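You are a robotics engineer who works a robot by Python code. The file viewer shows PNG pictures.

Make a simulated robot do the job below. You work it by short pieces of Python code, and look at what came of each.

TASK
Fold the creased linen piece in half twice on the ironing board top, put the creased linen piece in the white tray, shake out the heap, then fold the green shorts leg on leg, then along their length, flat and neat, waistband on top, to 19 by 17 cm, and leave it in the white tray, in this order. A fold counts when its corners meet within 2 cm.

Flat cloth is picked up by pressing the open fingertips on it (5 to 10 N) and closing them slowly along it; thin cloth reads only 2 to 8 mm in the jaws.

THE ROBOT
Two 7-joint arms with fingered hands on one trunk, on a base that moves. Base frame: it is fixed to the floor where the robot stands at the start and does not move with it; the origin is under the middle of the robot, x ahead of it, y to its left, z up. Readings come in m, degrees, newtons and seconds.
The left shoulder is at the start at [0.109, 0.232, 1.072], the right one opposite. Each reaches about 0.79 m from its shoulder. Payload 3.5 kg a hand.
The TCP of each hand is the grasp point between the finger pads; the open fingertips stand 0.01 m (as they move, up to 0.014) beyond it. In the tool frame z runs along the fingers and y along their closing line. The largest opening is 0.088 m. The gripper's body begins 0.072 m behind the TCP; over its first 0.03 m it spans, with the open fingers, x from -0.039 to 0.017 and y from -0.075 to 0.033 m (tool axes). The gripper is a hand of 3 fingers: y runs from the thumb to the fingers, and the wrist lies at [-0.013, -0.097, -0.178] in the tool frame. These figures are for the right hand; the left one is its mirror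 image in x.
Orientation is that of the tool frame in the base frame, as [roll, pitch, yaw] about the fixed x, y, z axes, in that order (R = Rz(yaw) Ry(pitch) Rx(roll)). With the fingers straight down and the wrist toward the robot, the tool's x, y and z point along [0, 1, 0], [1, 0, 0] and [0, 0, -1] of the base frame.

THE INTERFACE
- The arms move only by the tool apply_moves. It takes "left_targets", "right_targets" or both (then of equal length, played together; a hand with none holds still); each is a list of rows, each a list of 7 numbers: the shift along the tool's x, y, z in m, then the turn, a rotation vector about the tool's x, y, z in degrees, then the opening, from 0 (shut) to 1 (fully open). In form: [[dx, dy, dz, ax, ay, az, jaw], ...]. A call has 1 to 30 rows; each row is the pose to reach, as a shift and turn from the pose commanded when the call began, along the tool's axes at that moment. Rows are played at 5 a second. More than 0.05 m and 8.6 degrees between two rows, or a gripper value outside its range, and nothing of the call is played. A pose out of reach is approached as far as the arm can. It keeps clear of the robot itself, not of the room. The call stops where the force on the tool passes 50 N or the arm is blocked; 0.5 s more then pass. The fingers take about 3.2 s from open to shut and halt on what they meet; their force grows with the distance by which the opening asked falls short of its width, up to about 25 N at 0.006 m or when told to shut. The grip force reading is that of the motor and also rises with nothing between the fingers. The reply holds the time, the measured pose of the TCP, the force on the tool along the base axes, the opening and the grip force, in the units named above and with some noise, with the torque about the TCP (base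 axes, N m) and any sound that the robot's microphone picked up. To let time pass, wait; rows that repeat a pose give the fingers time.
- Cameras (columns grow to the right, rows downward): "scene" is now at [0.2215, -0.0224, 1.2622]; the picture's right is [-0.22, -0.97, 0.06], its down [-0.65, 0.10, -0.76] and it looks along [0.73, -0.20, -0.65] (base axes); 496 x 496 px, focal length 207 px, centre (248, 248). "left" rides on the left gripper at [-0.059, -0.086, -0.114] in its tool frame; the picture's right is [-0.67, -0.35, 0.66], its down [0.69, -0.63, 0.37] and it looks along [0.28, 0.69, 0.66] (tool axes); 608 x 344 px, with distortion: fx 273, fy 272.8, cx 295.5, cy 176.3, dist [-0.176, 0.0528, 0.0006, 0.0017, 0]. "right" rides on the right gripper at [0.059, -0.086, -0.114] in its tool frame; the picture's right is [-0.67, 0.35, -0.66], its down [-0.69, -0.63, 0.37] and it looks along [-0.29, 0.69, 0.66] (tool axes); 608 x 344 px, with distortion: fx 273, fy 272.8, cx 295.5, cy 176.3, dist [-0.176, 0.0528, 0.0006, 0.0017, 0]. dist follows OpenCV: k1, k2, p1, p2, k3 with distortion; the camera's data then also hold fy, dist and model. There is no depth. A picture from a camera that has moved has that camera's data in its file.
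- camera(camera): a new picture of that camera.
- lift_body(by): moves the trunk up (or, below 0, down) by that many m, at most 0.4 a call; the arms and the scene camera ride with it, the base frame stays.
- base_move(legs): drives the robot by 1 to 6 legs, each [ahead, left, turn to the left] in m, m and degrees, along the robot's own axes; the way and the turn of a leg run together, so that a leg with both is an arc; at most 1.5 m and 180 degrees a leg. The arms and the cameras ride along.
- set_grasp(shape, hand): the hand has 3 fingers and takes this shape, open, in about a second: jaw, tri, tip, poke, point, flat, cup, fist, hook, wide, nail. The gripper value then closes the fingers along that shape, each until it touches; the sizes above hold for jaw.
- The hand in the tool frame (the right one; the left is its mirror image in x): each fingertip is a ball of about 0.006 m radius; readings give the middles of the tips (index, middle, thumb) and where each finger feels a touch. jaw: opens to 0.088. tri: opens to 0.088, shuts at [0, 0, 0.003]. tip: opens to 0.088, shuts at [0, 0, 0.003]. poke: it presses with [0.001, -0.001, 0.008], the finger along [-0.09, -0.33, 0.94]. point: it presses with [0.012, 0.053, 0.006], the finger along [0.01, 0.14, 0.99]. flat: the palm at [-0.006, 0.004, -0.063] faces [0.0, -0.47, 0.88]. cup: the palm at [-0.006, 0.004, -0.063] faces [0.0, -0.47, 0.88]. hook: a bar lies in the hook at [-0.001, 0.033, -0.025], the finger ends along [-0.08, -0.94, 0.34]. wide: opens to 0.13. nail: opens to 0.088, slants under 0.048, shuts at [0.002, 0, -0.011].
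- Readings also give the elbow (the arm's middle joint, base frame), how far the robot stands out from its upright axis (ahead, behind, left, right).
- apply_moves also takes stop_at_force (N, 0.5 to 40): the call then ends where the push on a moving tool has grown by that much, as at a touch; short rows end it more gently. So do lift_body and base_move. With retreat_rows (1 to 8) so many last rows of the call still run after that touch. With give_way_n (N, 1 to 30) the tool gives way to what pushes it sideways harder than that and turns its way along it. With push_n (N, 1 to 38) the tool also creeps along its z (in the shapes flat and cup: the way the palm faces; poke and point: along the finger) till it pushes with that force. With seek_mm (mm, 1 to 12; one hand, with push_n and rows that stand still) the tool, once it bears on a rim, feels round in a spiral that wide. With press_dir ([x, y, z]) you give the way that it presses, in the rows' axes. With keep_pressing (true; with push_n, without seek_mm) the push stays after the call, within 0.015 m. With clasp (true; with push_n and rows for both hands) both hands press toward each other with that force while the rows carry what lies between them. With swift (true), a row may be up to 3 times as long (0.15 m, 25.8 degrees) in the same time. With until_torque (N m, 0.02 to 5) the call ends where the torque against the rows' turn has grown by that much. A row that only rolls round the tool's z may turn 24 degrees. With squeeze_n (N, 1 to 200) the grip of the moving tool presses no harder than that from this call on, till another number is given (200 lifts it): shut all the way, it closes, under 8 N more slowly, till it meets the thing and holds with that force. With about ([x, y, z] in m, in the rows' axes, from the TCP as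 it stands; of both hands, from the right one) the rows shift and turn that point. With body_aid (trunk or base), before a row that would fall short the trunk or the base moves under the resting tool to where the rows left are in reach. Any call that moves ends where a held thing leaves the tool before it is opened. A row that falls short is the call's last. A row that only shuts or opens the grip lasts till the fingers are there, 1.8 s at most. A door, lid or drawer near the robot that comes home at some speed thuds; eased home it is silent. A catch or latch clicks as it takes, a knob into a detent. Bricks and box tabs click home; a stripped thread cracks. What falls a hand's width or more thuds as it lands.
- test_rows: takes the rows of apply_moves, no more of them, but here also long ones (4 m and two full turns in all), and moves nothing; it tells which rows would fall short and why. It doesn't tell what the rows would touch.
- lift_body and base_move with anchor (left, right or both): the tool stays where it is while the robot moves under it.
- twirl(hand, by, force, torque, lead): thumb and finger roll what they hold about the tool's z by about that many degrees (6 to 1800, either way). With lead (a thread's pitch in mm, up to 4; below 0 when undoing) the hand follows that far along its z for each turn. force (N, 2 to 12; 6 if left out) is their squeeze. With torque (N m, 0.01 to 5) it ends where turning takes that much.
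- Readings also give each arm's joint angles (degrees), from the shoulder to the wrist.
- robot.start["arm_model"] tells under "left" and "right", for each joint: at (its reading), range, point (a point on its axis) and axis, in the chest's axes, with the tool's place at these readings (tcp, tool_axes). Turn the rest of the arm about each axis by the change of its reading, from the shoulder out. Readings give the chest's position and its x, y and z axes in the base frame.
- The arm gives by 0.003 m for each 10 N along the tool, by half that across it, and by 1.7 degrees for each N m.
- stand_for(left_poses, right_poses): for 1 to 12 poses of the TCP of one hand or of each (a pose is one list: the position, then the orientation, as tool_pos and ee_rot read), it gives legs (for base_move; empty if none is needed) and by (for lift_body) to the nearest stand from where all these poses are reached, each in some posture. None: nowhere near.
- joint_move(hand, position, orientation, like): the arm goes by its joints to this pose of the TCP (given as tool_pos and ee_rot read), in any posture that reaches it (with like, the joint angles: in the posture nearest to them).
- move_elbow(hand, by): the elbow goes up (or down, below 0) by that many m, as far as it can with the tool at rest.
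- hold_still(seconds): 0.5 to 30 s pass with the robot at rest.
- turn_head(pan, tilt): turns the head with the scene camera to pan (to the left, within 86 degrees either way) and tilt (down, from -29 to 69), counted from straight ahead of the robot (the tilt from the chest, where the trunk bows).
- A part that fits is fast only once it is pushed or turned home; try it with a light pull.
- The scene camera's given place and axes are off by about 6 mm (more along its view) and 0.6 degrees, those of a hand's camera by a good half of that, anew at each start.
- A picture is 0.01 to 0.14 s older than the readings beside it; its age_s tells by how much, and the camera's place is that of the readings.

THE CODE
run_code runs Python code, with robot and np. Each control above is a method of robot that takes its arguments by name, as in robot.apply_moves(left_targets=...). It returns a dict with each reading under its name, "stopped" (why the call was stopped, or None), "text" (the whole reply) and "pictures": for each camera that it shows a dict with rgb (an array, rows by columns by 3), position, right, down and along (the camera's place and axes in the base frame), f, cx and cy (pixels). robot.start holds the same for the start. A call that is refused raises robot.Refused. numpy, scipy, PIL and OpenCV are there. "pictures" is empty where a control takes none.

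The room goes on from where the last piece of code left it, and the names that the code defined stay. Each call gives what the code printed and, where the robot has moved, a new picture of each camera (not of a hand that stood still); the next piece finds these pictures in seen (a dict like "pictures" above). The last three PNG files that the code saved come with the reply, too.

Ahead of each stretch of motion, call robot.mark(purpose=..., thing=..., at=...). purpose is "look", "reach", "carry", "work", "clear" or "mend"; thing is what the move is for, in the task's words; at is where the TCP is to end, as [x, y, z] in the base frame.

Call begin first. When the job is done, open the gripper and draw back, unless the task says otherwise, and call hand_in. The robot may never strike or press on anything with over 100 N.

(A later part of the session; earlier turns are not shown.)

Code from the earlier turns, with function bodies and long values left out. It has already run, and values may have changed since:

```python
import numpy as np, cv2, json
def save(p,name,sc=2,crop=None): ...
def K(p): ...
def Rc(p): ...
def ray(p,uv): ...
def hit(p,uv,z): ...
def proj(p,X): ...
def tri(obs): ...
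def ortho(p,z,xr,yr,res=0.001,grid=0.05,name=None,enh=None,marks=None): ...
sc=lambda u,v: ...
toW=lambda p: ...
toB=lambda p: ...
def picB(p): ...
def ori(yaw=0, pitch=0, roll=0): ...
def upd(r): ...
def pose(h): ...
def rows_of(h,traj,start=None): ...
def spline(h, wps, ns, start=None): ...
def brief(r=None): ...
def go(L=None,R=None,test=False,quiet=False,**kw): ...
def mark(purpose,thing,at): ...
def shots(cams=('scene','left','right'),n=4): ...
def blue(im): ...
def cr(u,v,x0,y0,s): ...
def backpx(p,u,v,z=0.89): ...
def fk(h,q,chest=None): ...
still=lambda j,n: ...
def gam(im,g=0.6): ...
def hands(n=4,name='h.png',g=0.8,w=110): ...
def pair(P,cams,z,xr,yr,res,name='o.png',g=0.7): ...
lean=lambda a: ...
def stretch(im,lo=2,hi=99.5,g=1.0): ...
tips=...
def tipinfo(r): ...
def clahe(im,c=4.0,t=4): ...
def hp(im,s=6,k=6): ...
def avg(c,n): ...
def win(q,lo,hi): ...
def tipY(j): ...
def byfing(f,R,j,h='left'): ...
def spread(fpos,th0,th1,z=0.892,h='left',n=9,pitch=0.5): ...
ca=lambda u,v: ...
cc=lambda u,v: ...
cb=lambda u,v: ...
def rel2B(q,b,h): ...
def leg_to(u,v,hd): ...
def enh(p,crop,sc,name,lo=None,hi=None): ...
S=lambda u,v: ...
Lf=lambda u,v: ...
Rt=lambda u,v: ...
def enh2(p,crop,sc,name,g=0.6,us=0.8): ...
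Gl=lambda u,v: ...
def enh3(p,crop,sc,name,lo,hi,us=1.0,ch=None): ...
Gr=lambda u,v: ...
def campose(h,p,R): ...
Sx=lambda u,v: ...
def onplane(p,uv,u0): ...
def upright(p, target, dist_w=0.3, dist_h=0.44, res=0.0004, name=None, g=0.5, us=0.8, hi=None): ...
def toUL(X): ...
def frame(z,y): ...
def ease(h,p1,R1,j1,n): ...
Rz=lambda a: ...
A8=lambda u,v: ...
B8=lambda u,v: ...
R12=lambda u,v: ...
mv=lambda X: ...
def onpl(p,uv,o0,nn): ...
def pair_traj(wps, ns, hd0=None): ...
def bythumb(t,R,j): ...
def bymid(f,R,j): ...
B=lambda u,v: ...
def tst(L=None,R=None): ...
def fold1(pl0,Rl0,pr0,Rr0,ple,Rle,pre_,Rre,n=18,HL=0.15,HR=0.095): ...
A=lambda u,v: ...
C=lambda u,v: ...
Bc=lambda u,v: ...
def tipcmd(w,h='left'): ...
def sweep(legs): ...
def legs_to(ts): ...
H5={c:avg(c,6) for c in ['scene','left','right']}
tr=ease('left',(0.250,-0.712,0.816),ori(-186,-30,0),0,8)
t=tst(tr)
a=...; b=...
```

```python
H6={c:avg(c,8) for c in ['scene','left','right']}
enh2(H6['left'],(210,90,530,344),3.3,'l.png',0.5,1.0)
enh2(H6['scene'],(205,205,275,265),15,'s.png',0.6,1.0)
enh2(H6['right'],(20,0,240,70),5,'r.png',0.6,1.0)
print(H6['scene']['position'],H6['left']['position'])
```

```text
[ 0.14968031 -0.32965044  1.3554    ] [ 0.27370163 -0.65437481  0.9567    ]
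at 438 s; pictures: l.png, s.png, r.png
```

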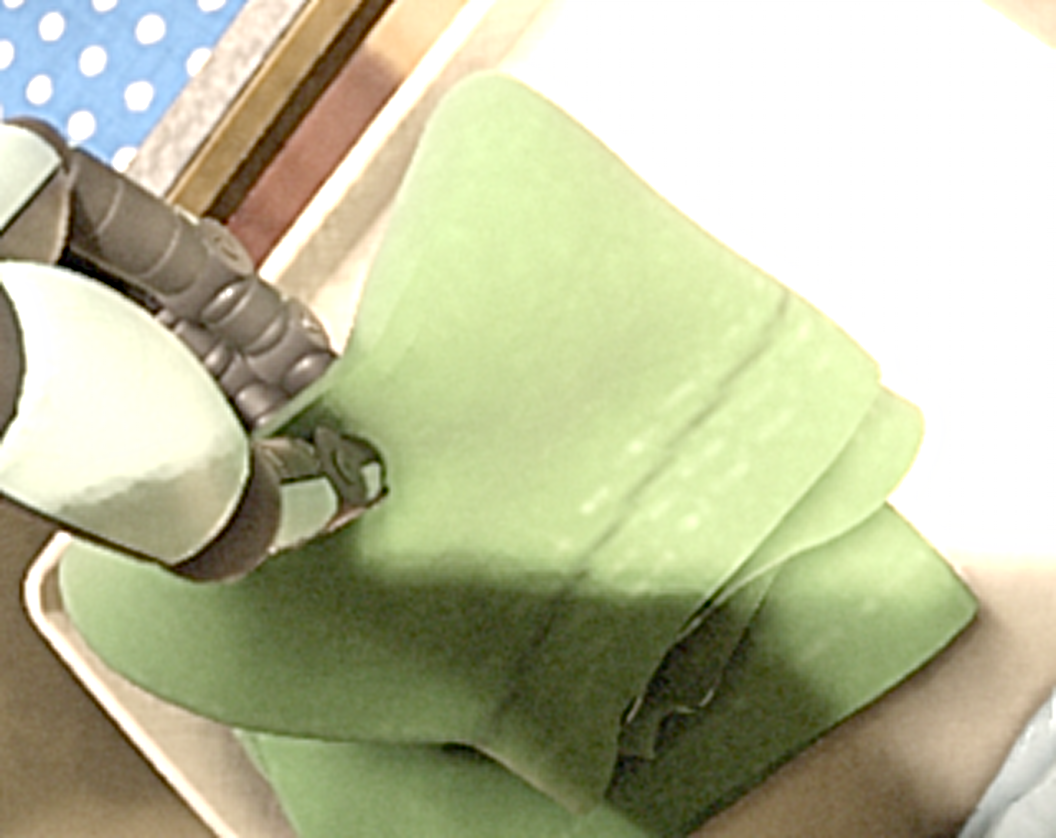

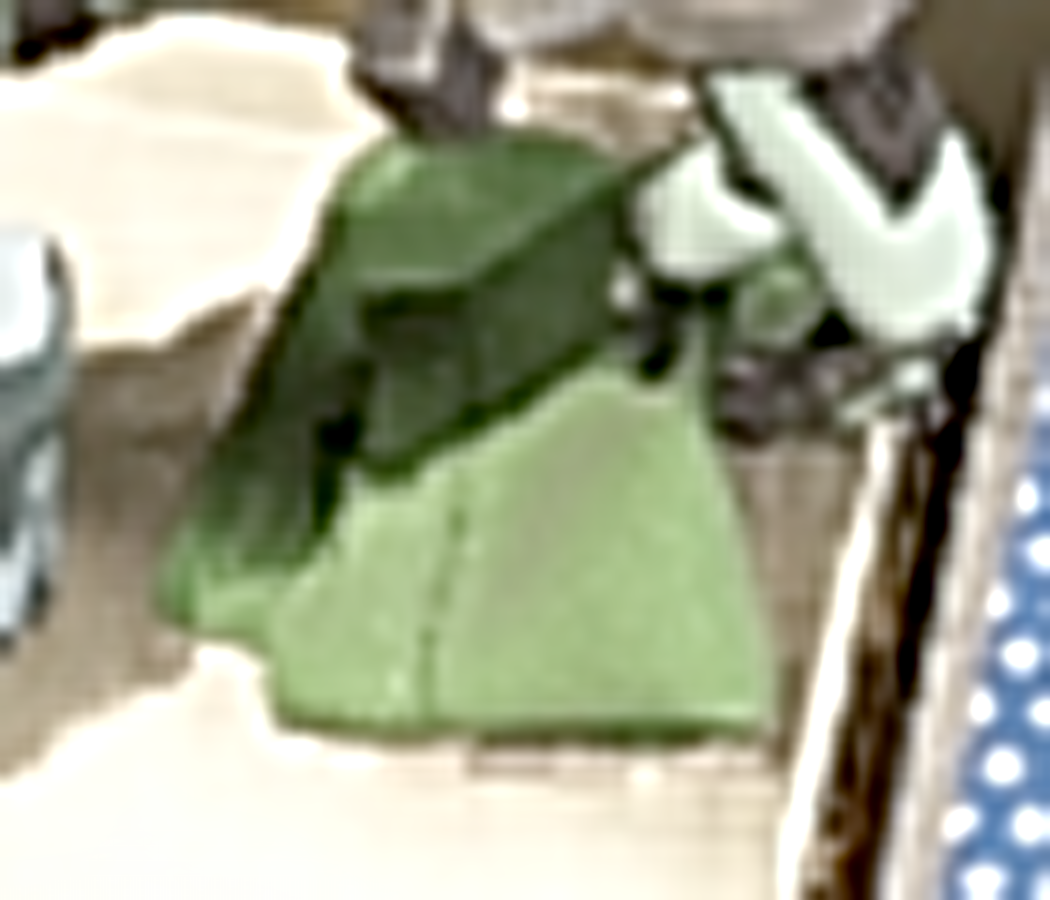

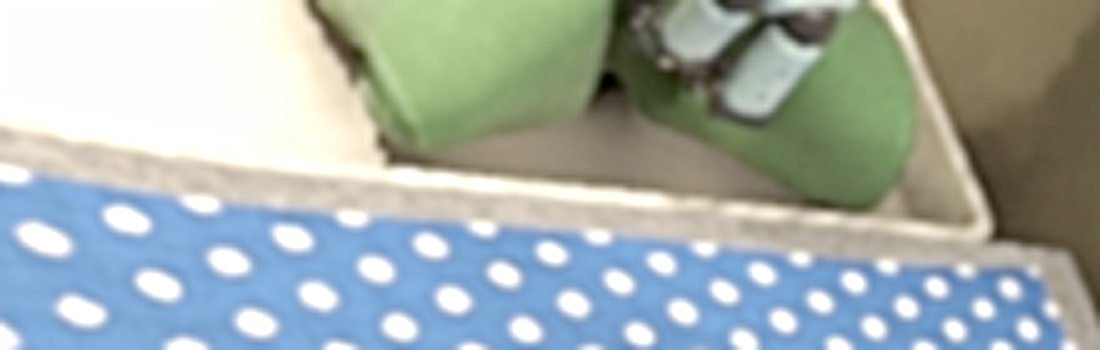

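```python
tr=ease('left',(0.262,-0.712,0.840),ori(-194,-54,0),0,7)
t=tst(tr); print(t)
def look(name):
    H={c:avg(c,6) for c in ['scene','left']}
    a=ortho(H['scene'],0.755,(0.18,0.46),(-0.84,-0.54),res=0.0005,grid=0.02,enh=gam)
    b=ortho(H['left'],0.76,(0.18,0.46),(-0.84,-0.54),res=0.0005,grid=0.02,enh=gam)
    save(np.hstack([a,b]),'o.png',1)
    enh2(H['scene'],(195,200,280,275),12,'s.png',0.55,1.0)
    globals()[name]=H; return H
if 'every row' in t:
    mark('carry','green shorts',tr[-1][0])
    r=go(tr)
    look('H7')
```

```text
every row is in reach | 
t 440.0 stopped None
left [ 0.2613 -0.7116  0.8402] ypr [166.  -54.4  -0. ] F [-1.6 -1.8 -0.9] gap 0.0084 gf 16.3 elb [ 0.41  -0.541  1.062] q [71.2, 24.6, -67.9, 74.9, 97.8, -120.3, -1.4]
right [-0.0802 -0.6473  0.9506] ypr [-60.3  -0.3   0. ] F [0.  0.2 0.5] gap 0.0399 gf 0.1 elb [-0.353 -0.42   1.254] q [96.1, 85.2, -102.9, 129.4, 68.1, -43.0, 65.1]
at 440 s; pictures: scene, left, o.png, s.png
```

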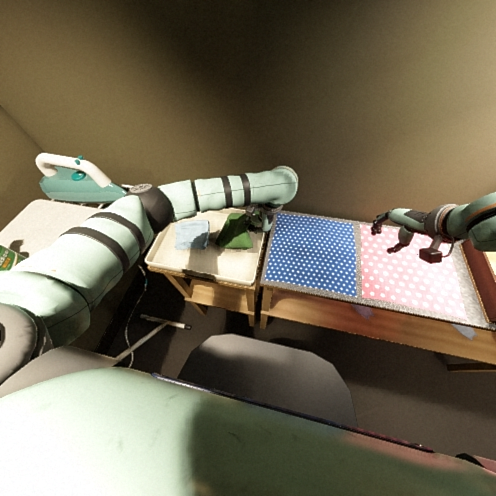

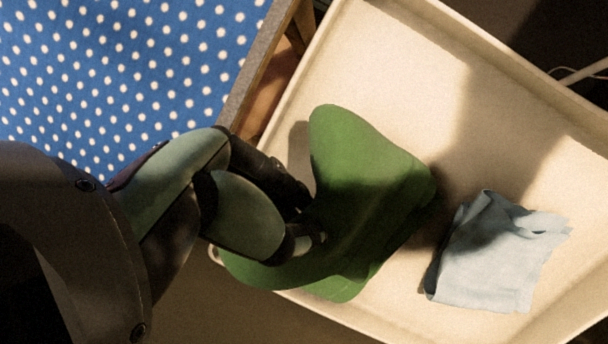

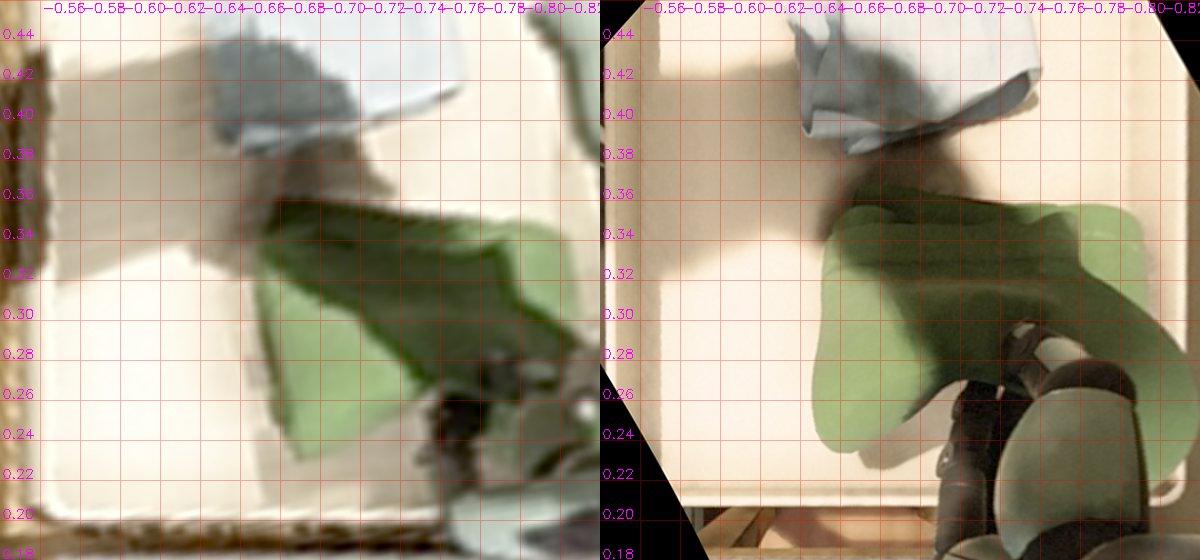

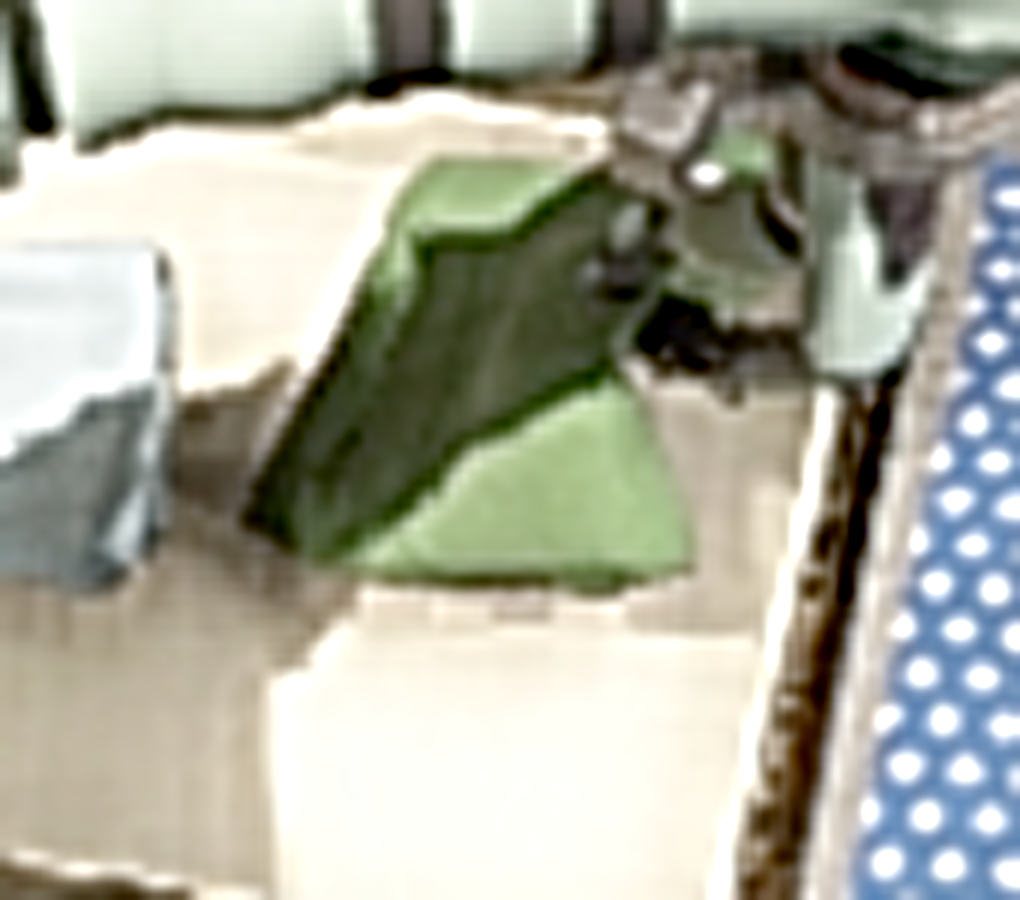

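```python
H7['left']=avg('left',10)
enh2(H7['left'],(270,230,420,330),7,'l.png',0.6,1.0)
save(gam(H7['left']['rgb']),'r.png',5,(405,170,590,330))
```

```text
at 440 s; pictures: l.png, r.png
```

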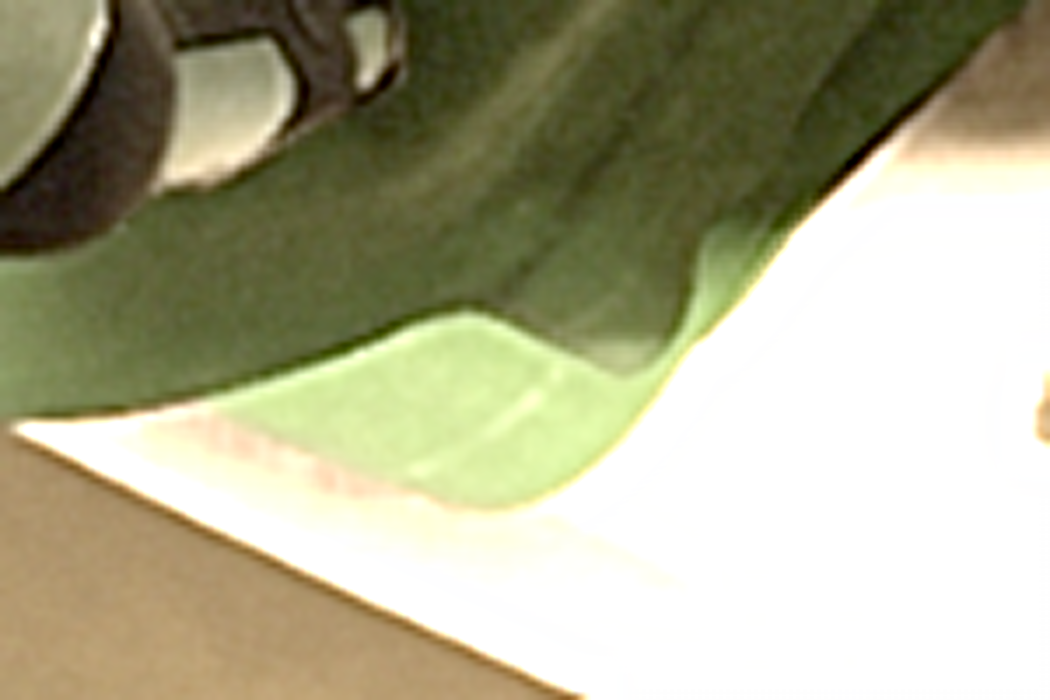

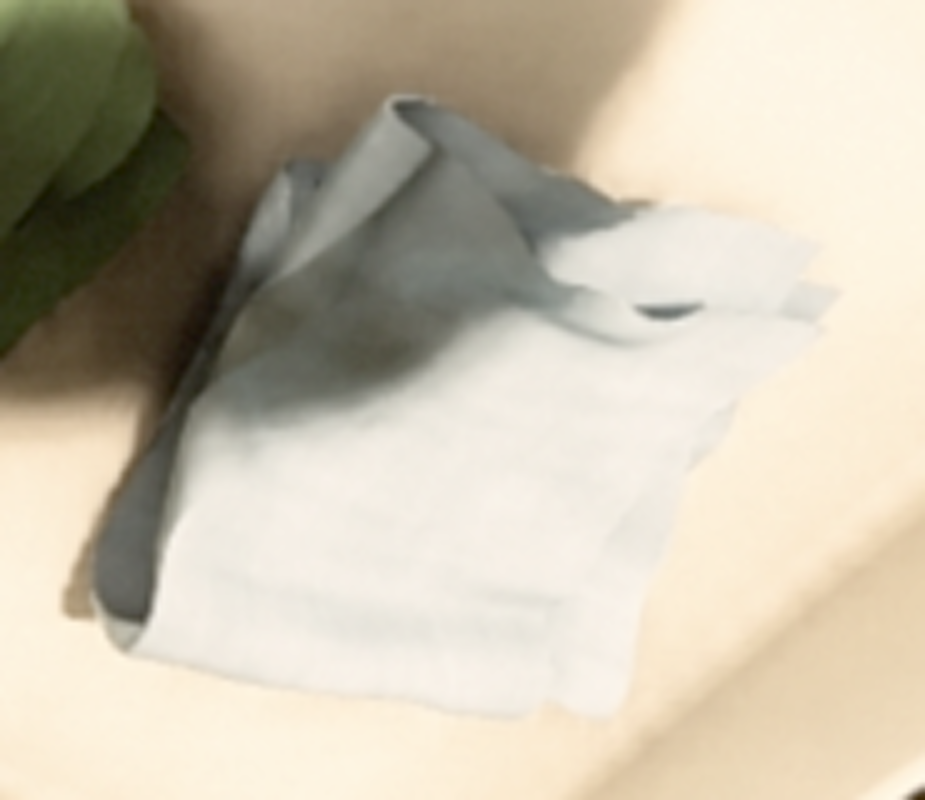

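```python
tr=spline('left',[((0.250,-0.710,0.805),ori(-192,-42,0),0),((0.244,-0.700,0.778),ori(-186,-22,0),0)],[5,6])
t=tst(tr); print(t)
if 'every row' in t:
    mark('carry','green shorts',tr[-1][0])
    r=go(tr,stop_at_force=8)
    look('H8')
```

```text
every row is in reach | 
t 443.5 stopped stopped in row 11 (left hand): the force on the tool changed by as much as was asked; the commanded pose now lies on the row's line, as far along as the tool got
left [ 0.2457 -0.7038  0.7837] ypr [ 1.729e+02 -2.490e+01  1.000e-01] F [ 2.1 -1.4  2.6] gap 0.0079 gf 16.2 elb [ 0.452 -0.506  1.014] q [57.8, 28.8, -53.3, 74.2, 95.1, -95.8, -21.4]
right [-0.08   -0.647   0.9507] ypr [-60.2  -0.3  -0.1] F [-0.   0.3  1.3] gap 0.0399 gf 0.1 elb [-0.353 -0.42   1.254] q [96.1, 85.1, -102.9, 129.3, 68.2, -43.0, 65.0]
at 444 s; pictures: scene, left, o.png, s.png
```

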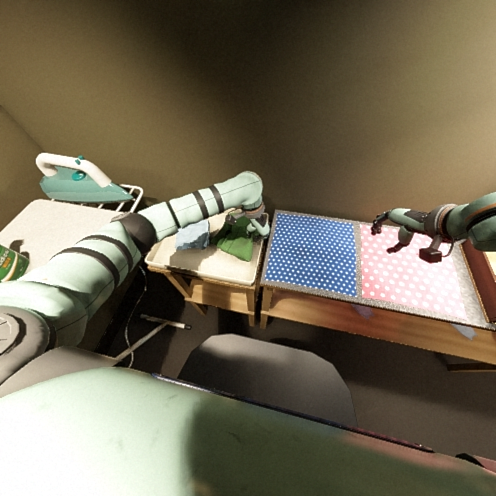

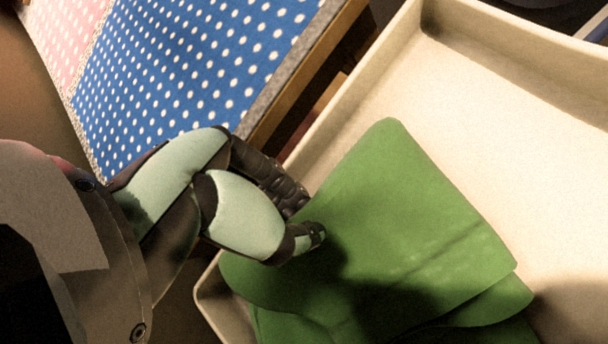

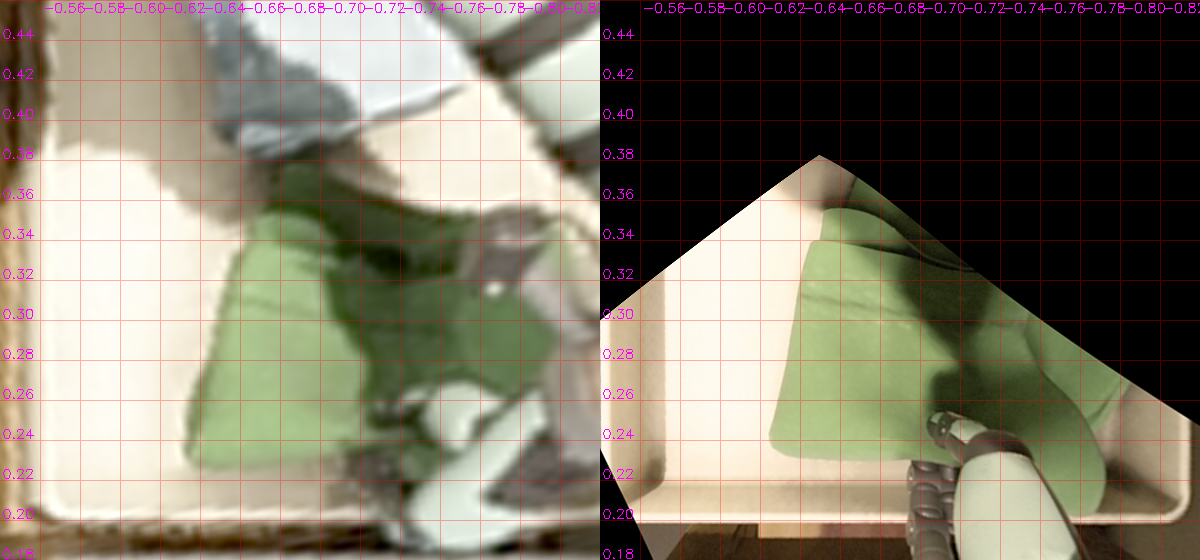

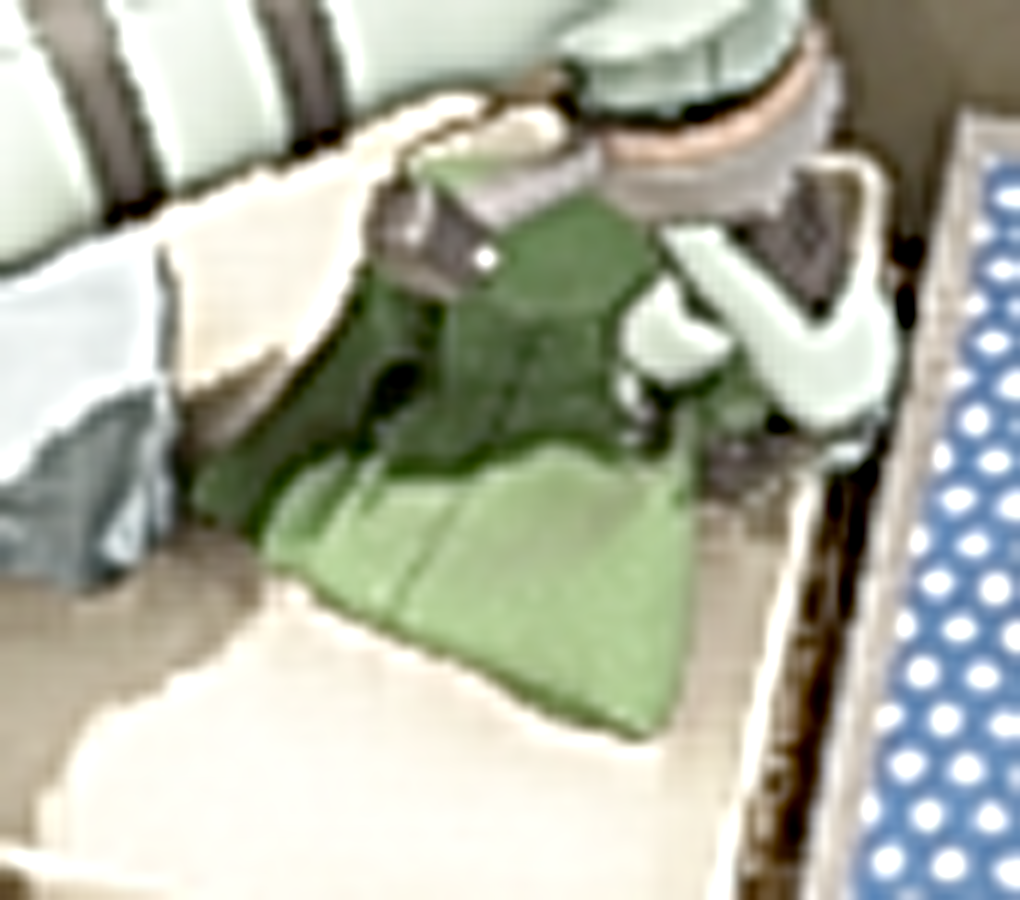

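```python
tr=ease('left',(0.249,-0.696,0.779),ori(-175,-8,0),0,5)
mark('carry','green shorts',tr[-1][0])
r=go(tr)
T=np.array(tips('left')); print(np.round(T,4)); f0=T[:2].mean(0)
tr=[byfing(f0+[-0.002*s,0,0.003*s],ori(-175,-8-8*s,0),0.06+0.30*s) for s in np.linspace(1/7,1,7)]
print(tst(tr))
mark('clear','green shorts',tr[-1][0])
r=go(tr)
print(np.round(tips('left'),4))
look('H9')
enh2(H9['left'],(200,90,560,344),3,'l.png',0.5,1.0)
```

```text
t 445.0 stopped None
left [ 0.2487 -0.696   0.7786] ypr [-1.751e+02 -8.300e+00  1.000e-01] F [ 0.3 -0.6  0.3] gap 0.0079 gf 15.8 elb [ 0.492 -0.47   0.989] q [47.8, 33.8, -44.3, 80.2, 96.0, -82.4, -24.1]
right [-0.08   -0.6473  0.9507] ypr [-60.3  -0.3  -0.1] F [-0.4  0.5  1.1] gap 0.0399 gf 0.1 elb [-0.353 -0.42   1.254] q [96.1, 85.1, -102.9, 129.3, 68.2, -43.0, 65.0]
[[ 0.2403 -0.6921  0.7738]
 [ 0.2402 -0.7059  0.7754]
 [ 0.2539 -0.6956  0.7782]]
every row is in reach | 
t 446.9 stopped None
left [ 0.258  -0.6949  0.7863] ypr [-174.8  -15.7   -0.2] F [ 0.  -0.8 -1.3] gap 0.0285 gf 0.0 elb [ 0.49  -0.482  1.003] q [51.5, 34.5, -48.1, 81.2, 94.9, -87.9, -16.1]
right [-0.0799 -0.6472  0.9507] ypr [-60.3  -0.3  -0.1] F [-0.4  0.3  1.1] gap 0.0399 gf 0.1 elb [-0.353 -0.42   1.254] q [96.1, 85.1, -102.9, 129.3, 68.2, -43.0, 65.0]
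[[ 0.2385 -0.6919  0.7768]
 [ 0.2391 -0.7068  0.7764]
 [ 0.2806 -0.6925  0.7895]]
at 447 s; pictures: scene, left, o.png, s.png, l.png
```

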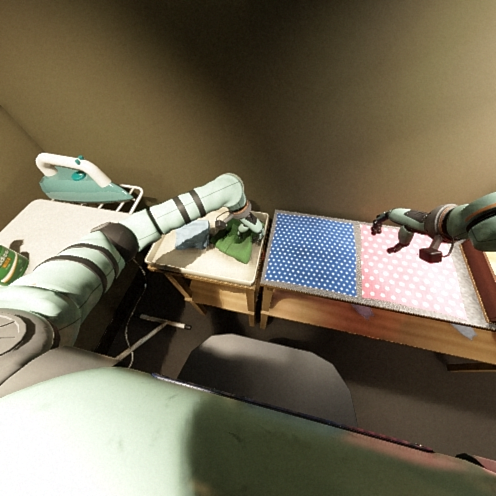

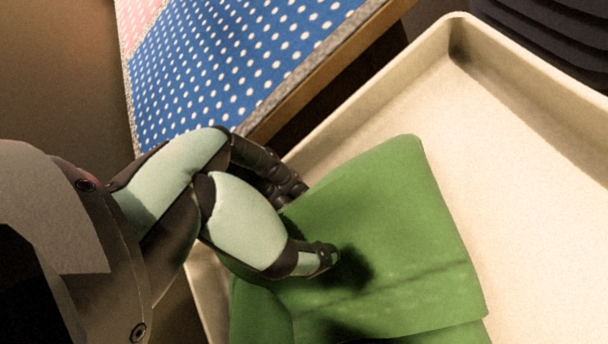

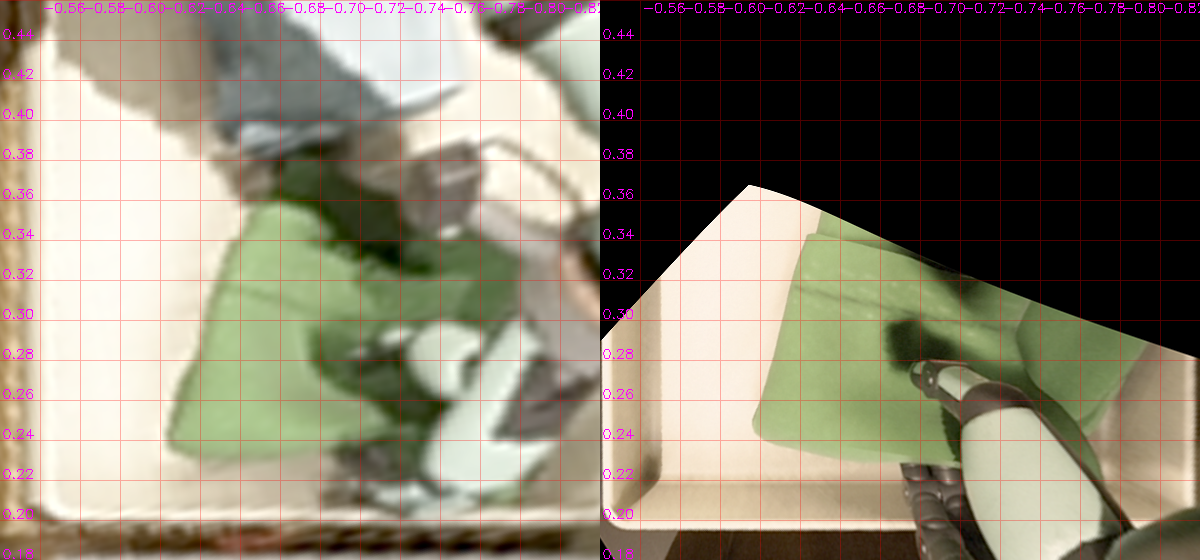

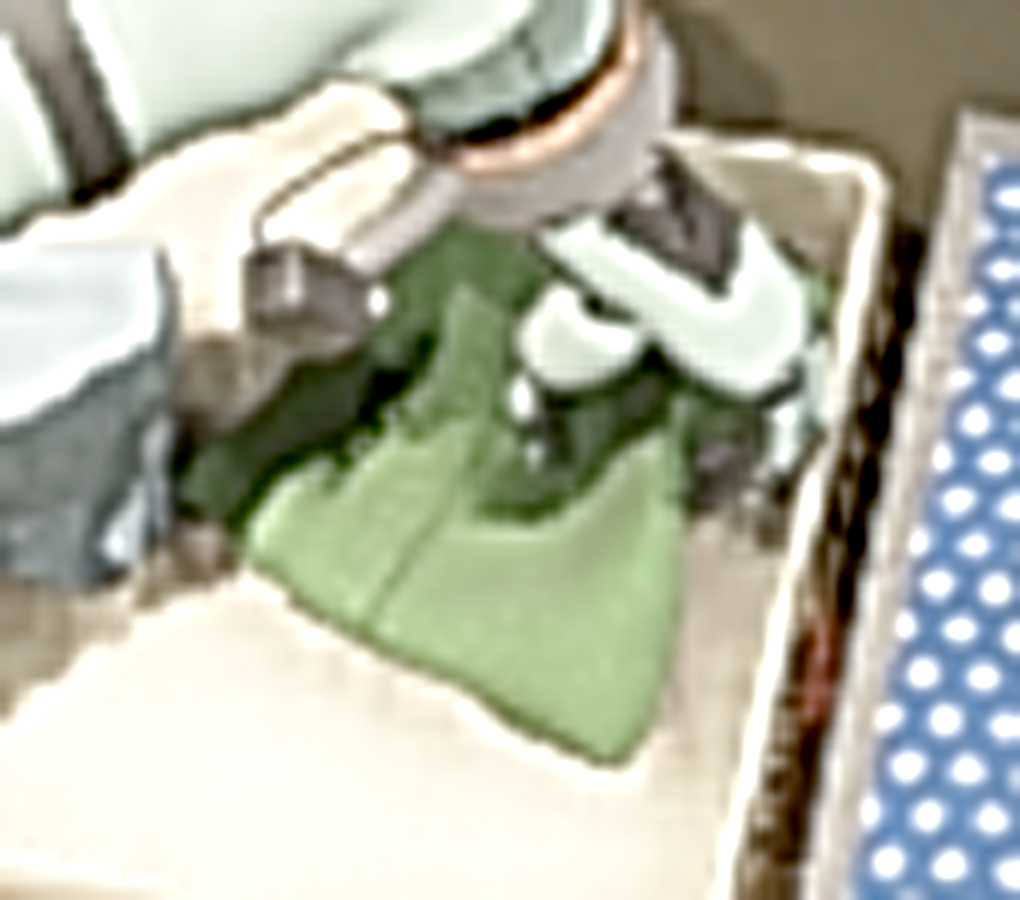

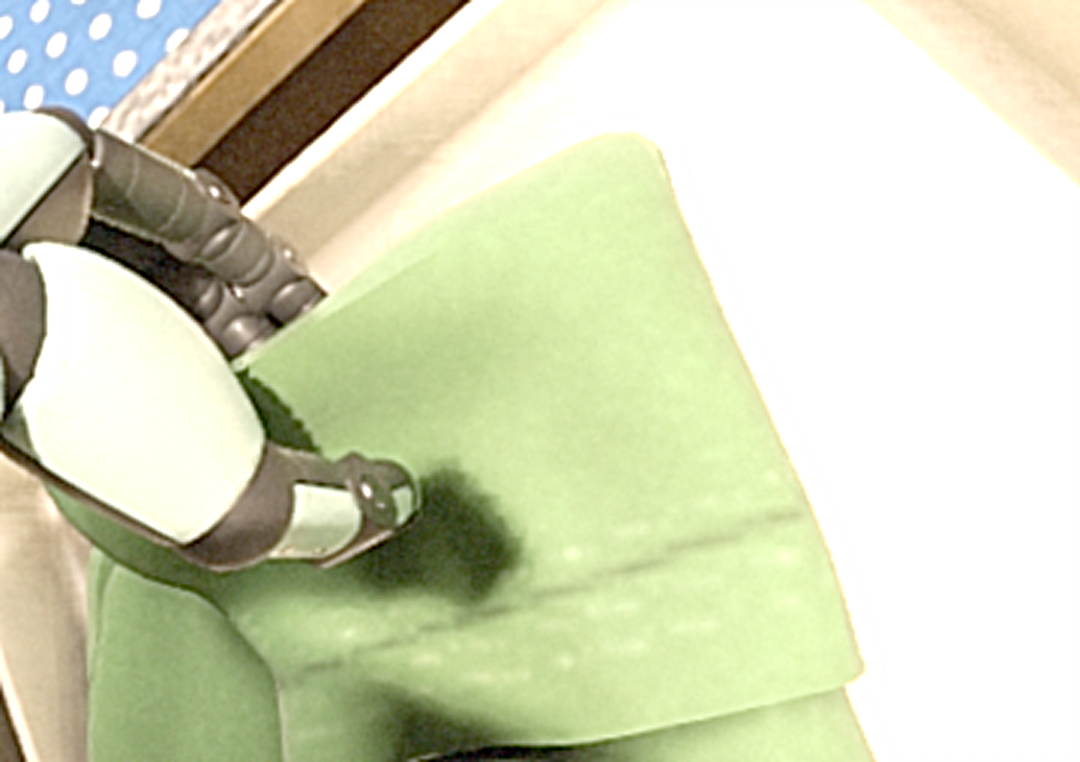

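```python
tr=spline('left',[byfing((0.231,-0.699,0.789),ori(-175,-6,0),0.38),byfing((0.216,-0.699,0.805),ori(-175,-2,0),0.42),byfing((0.208,-0.699,0.835),ori(-176,-8,0),0.46),((0.255,-0.70,0.925),ori(-180,-42,0),0.5)],[3,3,3,7])
t=tst(tr); print(t)
if 'every row' in t:
    mark('clear','green shorts',tr[-1][0])
    r=go(tr[:9],stop_at_force=8)
    if r['stopped'] is None:
        r=go(tr[9:])
    look('H10')
    save(gam(H10['left']['rgb']),'l.png',3,(250,80,608,344))
```

```text
every row is in reach | 
t 450.0 stopped None
left [ 0.2331 -0.6951  0.8417] ypr [-176.   -8.    0.] F [-0.3  0.1  0.1] gap 0.0387 gf 0.1 elb [ 0.499 -0.488  1.017] q [53.4, 36.8, -44.9, 87.1, 101.8, -87.7, -14.8]
right [-0.0799 -0.6472  0.9507] ypr [-60.3  -0.3  -0.1] F [-0.4  0.5  1. ] gap 0.0399 gf 0.1 elb [-0.353 -0.42   1.254] q [96.1, 85.1, -102.9, 129.3, 68.2, -43.0, 65.0]
t 452.4 stopped None
left [ 0.2553 -0.7002  0.9248] ypr [ 1.799e+02 -4.200e+01  1.000e-01] F [ 0.1 -1.   0.1] gap 0.0432 gf 0.1 elb [ 0.449 -0.551  1.123] q [79.3, 35.0, -65.2, 83.8, 116.0, -117.8, 11.6]
right [-0.0802 -0.6473  0.9507] ypr [-60.3  -0.3   0. ] F [-0.3 -0.2  1.4] gap 0.0399 gf 0.2 elb [-0.353 -0.42   1.254] q [96.1, 85.2, -102.9, 129.4, 68.1, -43.0, 65.1]
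at 452 s; pictures: scene, left, o.png, s.png, l.png
```

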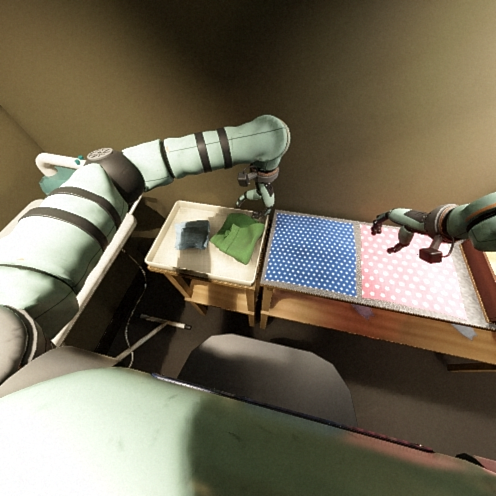

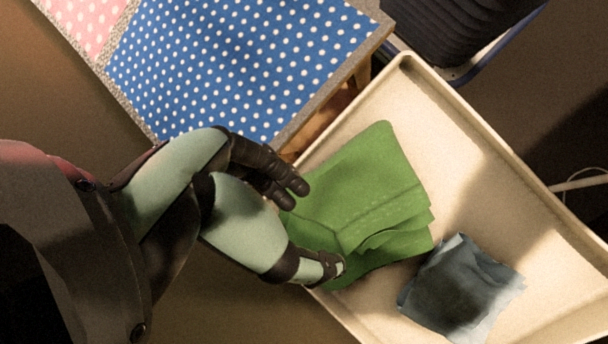

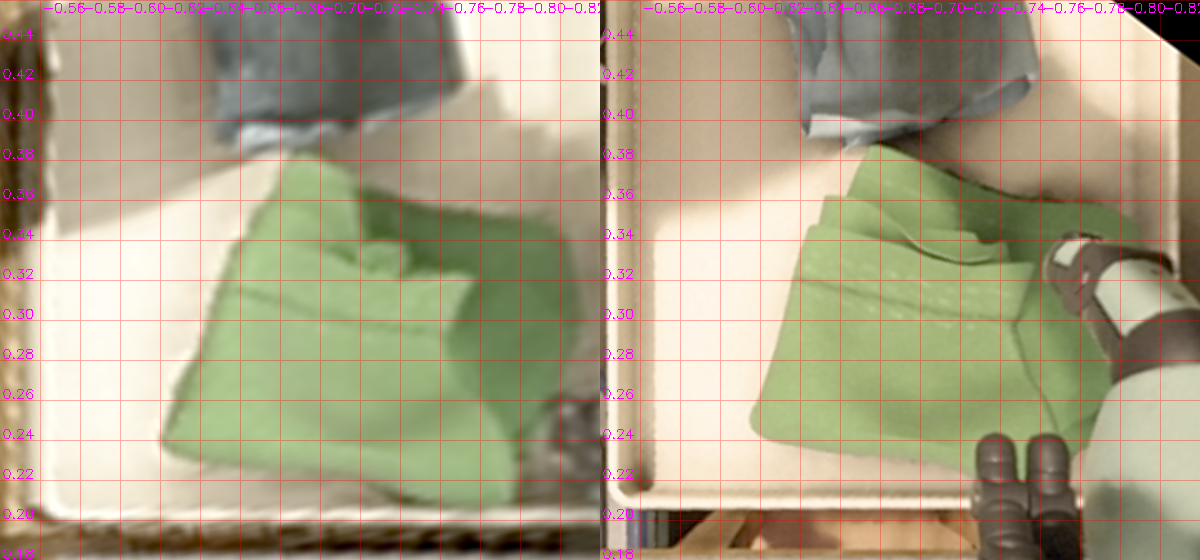

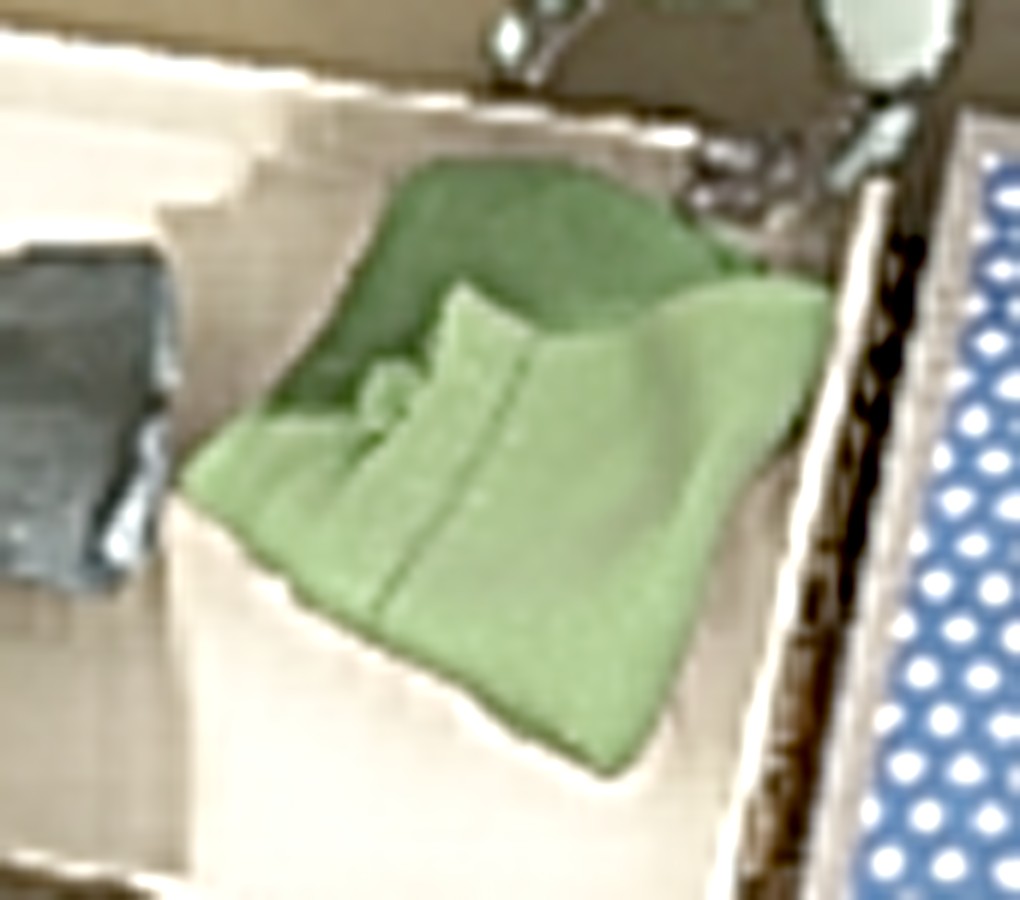

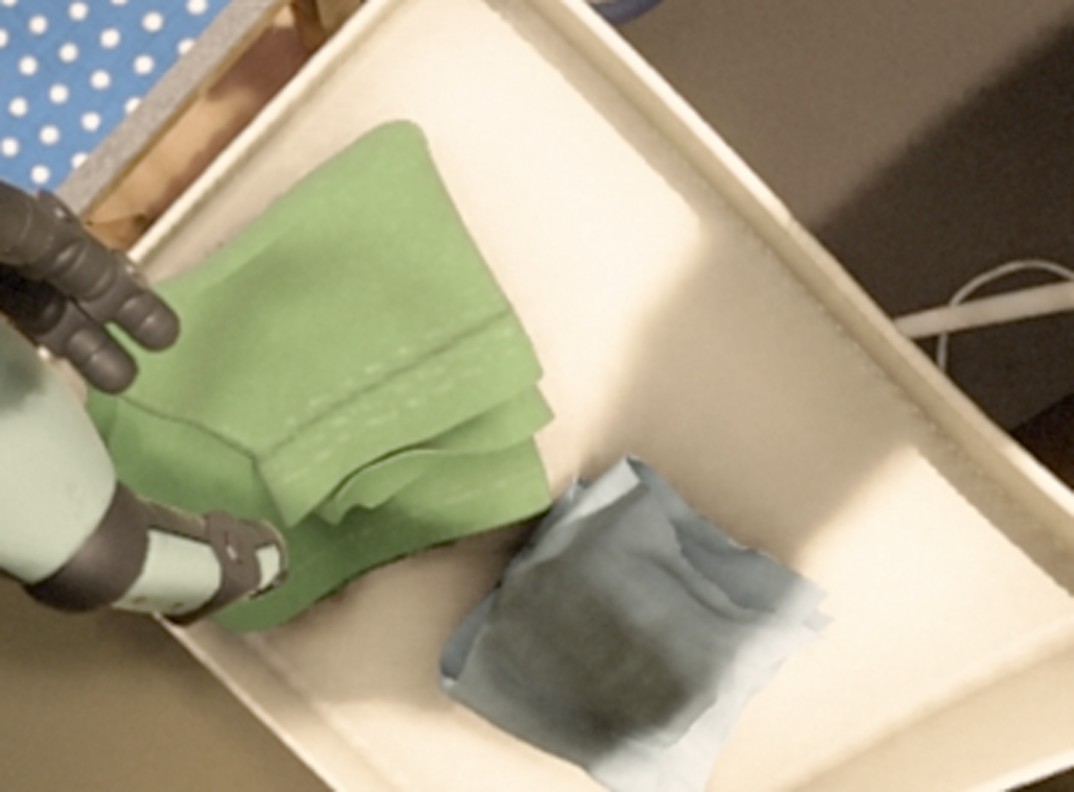

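```python
H10={c:avg(c,10) for c in ['scene','left','right']}
print(H10['left']['position'])
enh2(H10['right'],(20,0,240,70),5,'r.png',0.6,1.0)
ortho(H10['left'],0.752,(0.36,0.56),(-0.79,-0.59),res=0.00022,grid=0.01,enh=gam,name='o.png')
save(gam(H10['left']['rgb']),'l.png',12,(465,245,540,320))
```

```text
[ 0.24305693 -0.64023012  1.0667    ]
at 452 s; pictures: r.png, o.png, l.png
```

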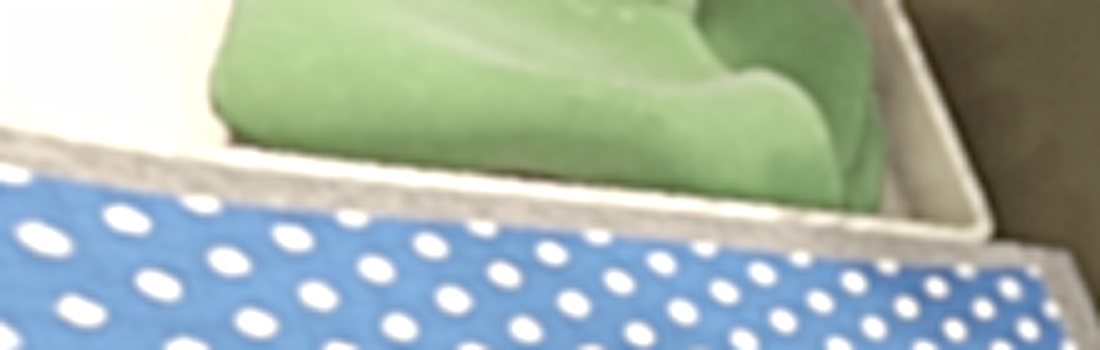

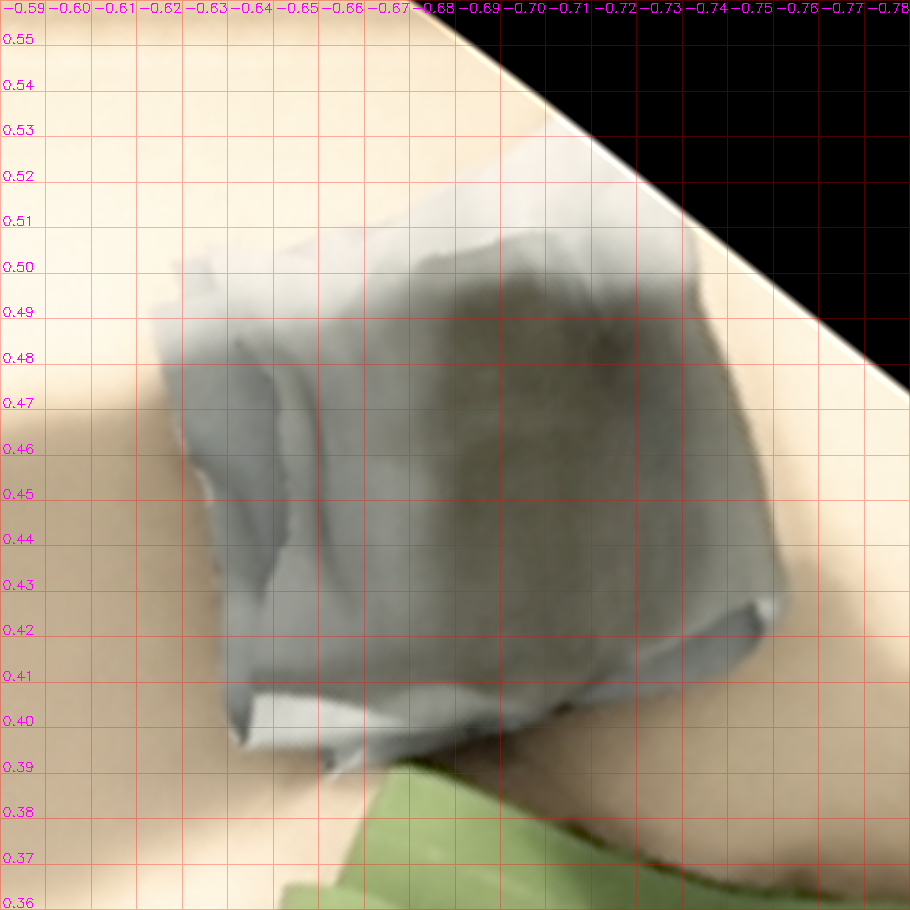

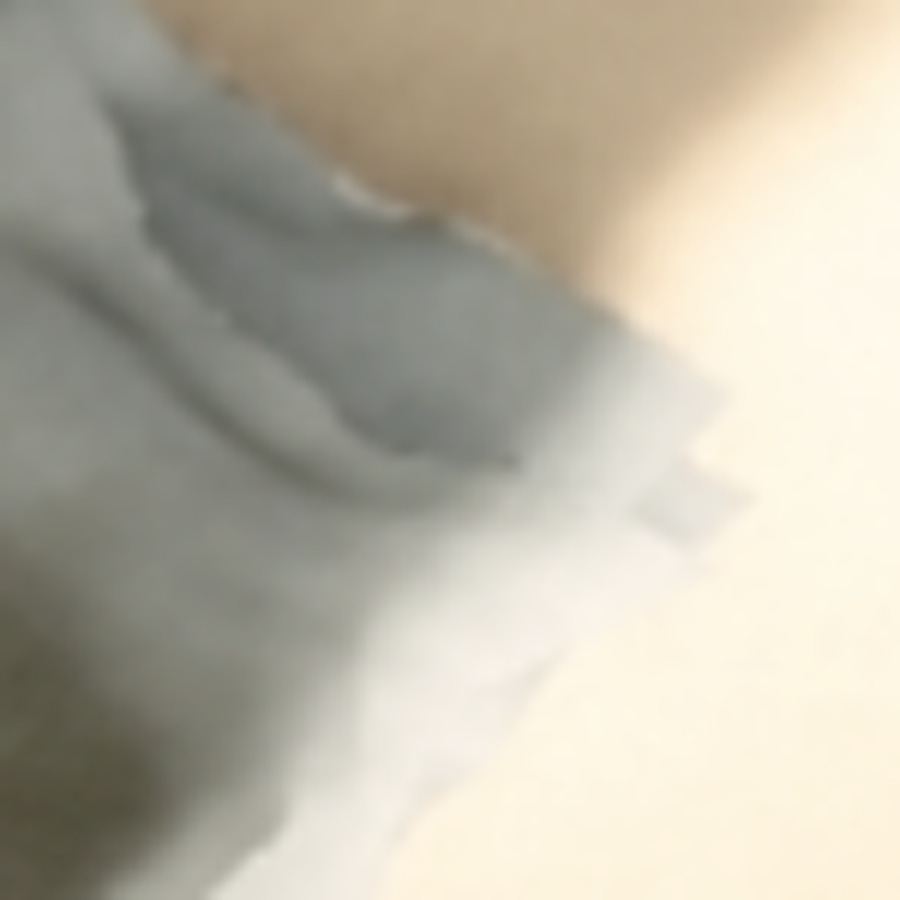

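```python
Rg=ori(-196,3.2,0)
wA=bythumb((0.343,-0.745,0.80),Rg,0.88)
tr=spline('left',[((0.287,-0.724,0.86),ori(-191,-10,0),0.75),wA],[5,4])
t=tst(tr); print(t, np.round(wA[0],3))
if 'every row' in t:
    mark('reach','green shorts',wA[0])
    r=go(tr); print(np.round(tips('left'),4))
    look('H11')
    enh2(H11['left'],(200,90,560,344),3,'l.png',0.5,1.0)
```

```text
every row is in reach |  [ 0.301 -0.733  0.805]
t 454.8 stopped None
left [ 0.3015 -0.732   0.8048] ypr [163.9   2.8  -0.2] F [-0.1 -1.   1.2] gap 0.0788 gf 0.1 elb [ 0.476 -0.496  1.015] q [54.5, 32.0, -35.8, 55.6, 122.7, -102.4, -57.1]
right [-0.0798 -0.6472  0.9508] ypr [-60.2  -0.3  -0.1] F [-1.4  0.3  1.4] gap 0.0399 gf 0.1 elb [-0.353 -0.42   1.254] q [96.0, 85.1, -102.9, 129.3, 68.0, -42.9, 65.1]
[[ 0.2595 -0.7138  0.8028]
 [ 0.2566 -0.7291  0.8036]
 [ 0.3454 -0.7452  0.7994]]
at 455 s; pictures: scene, left, o.png, s.png, l.png
```

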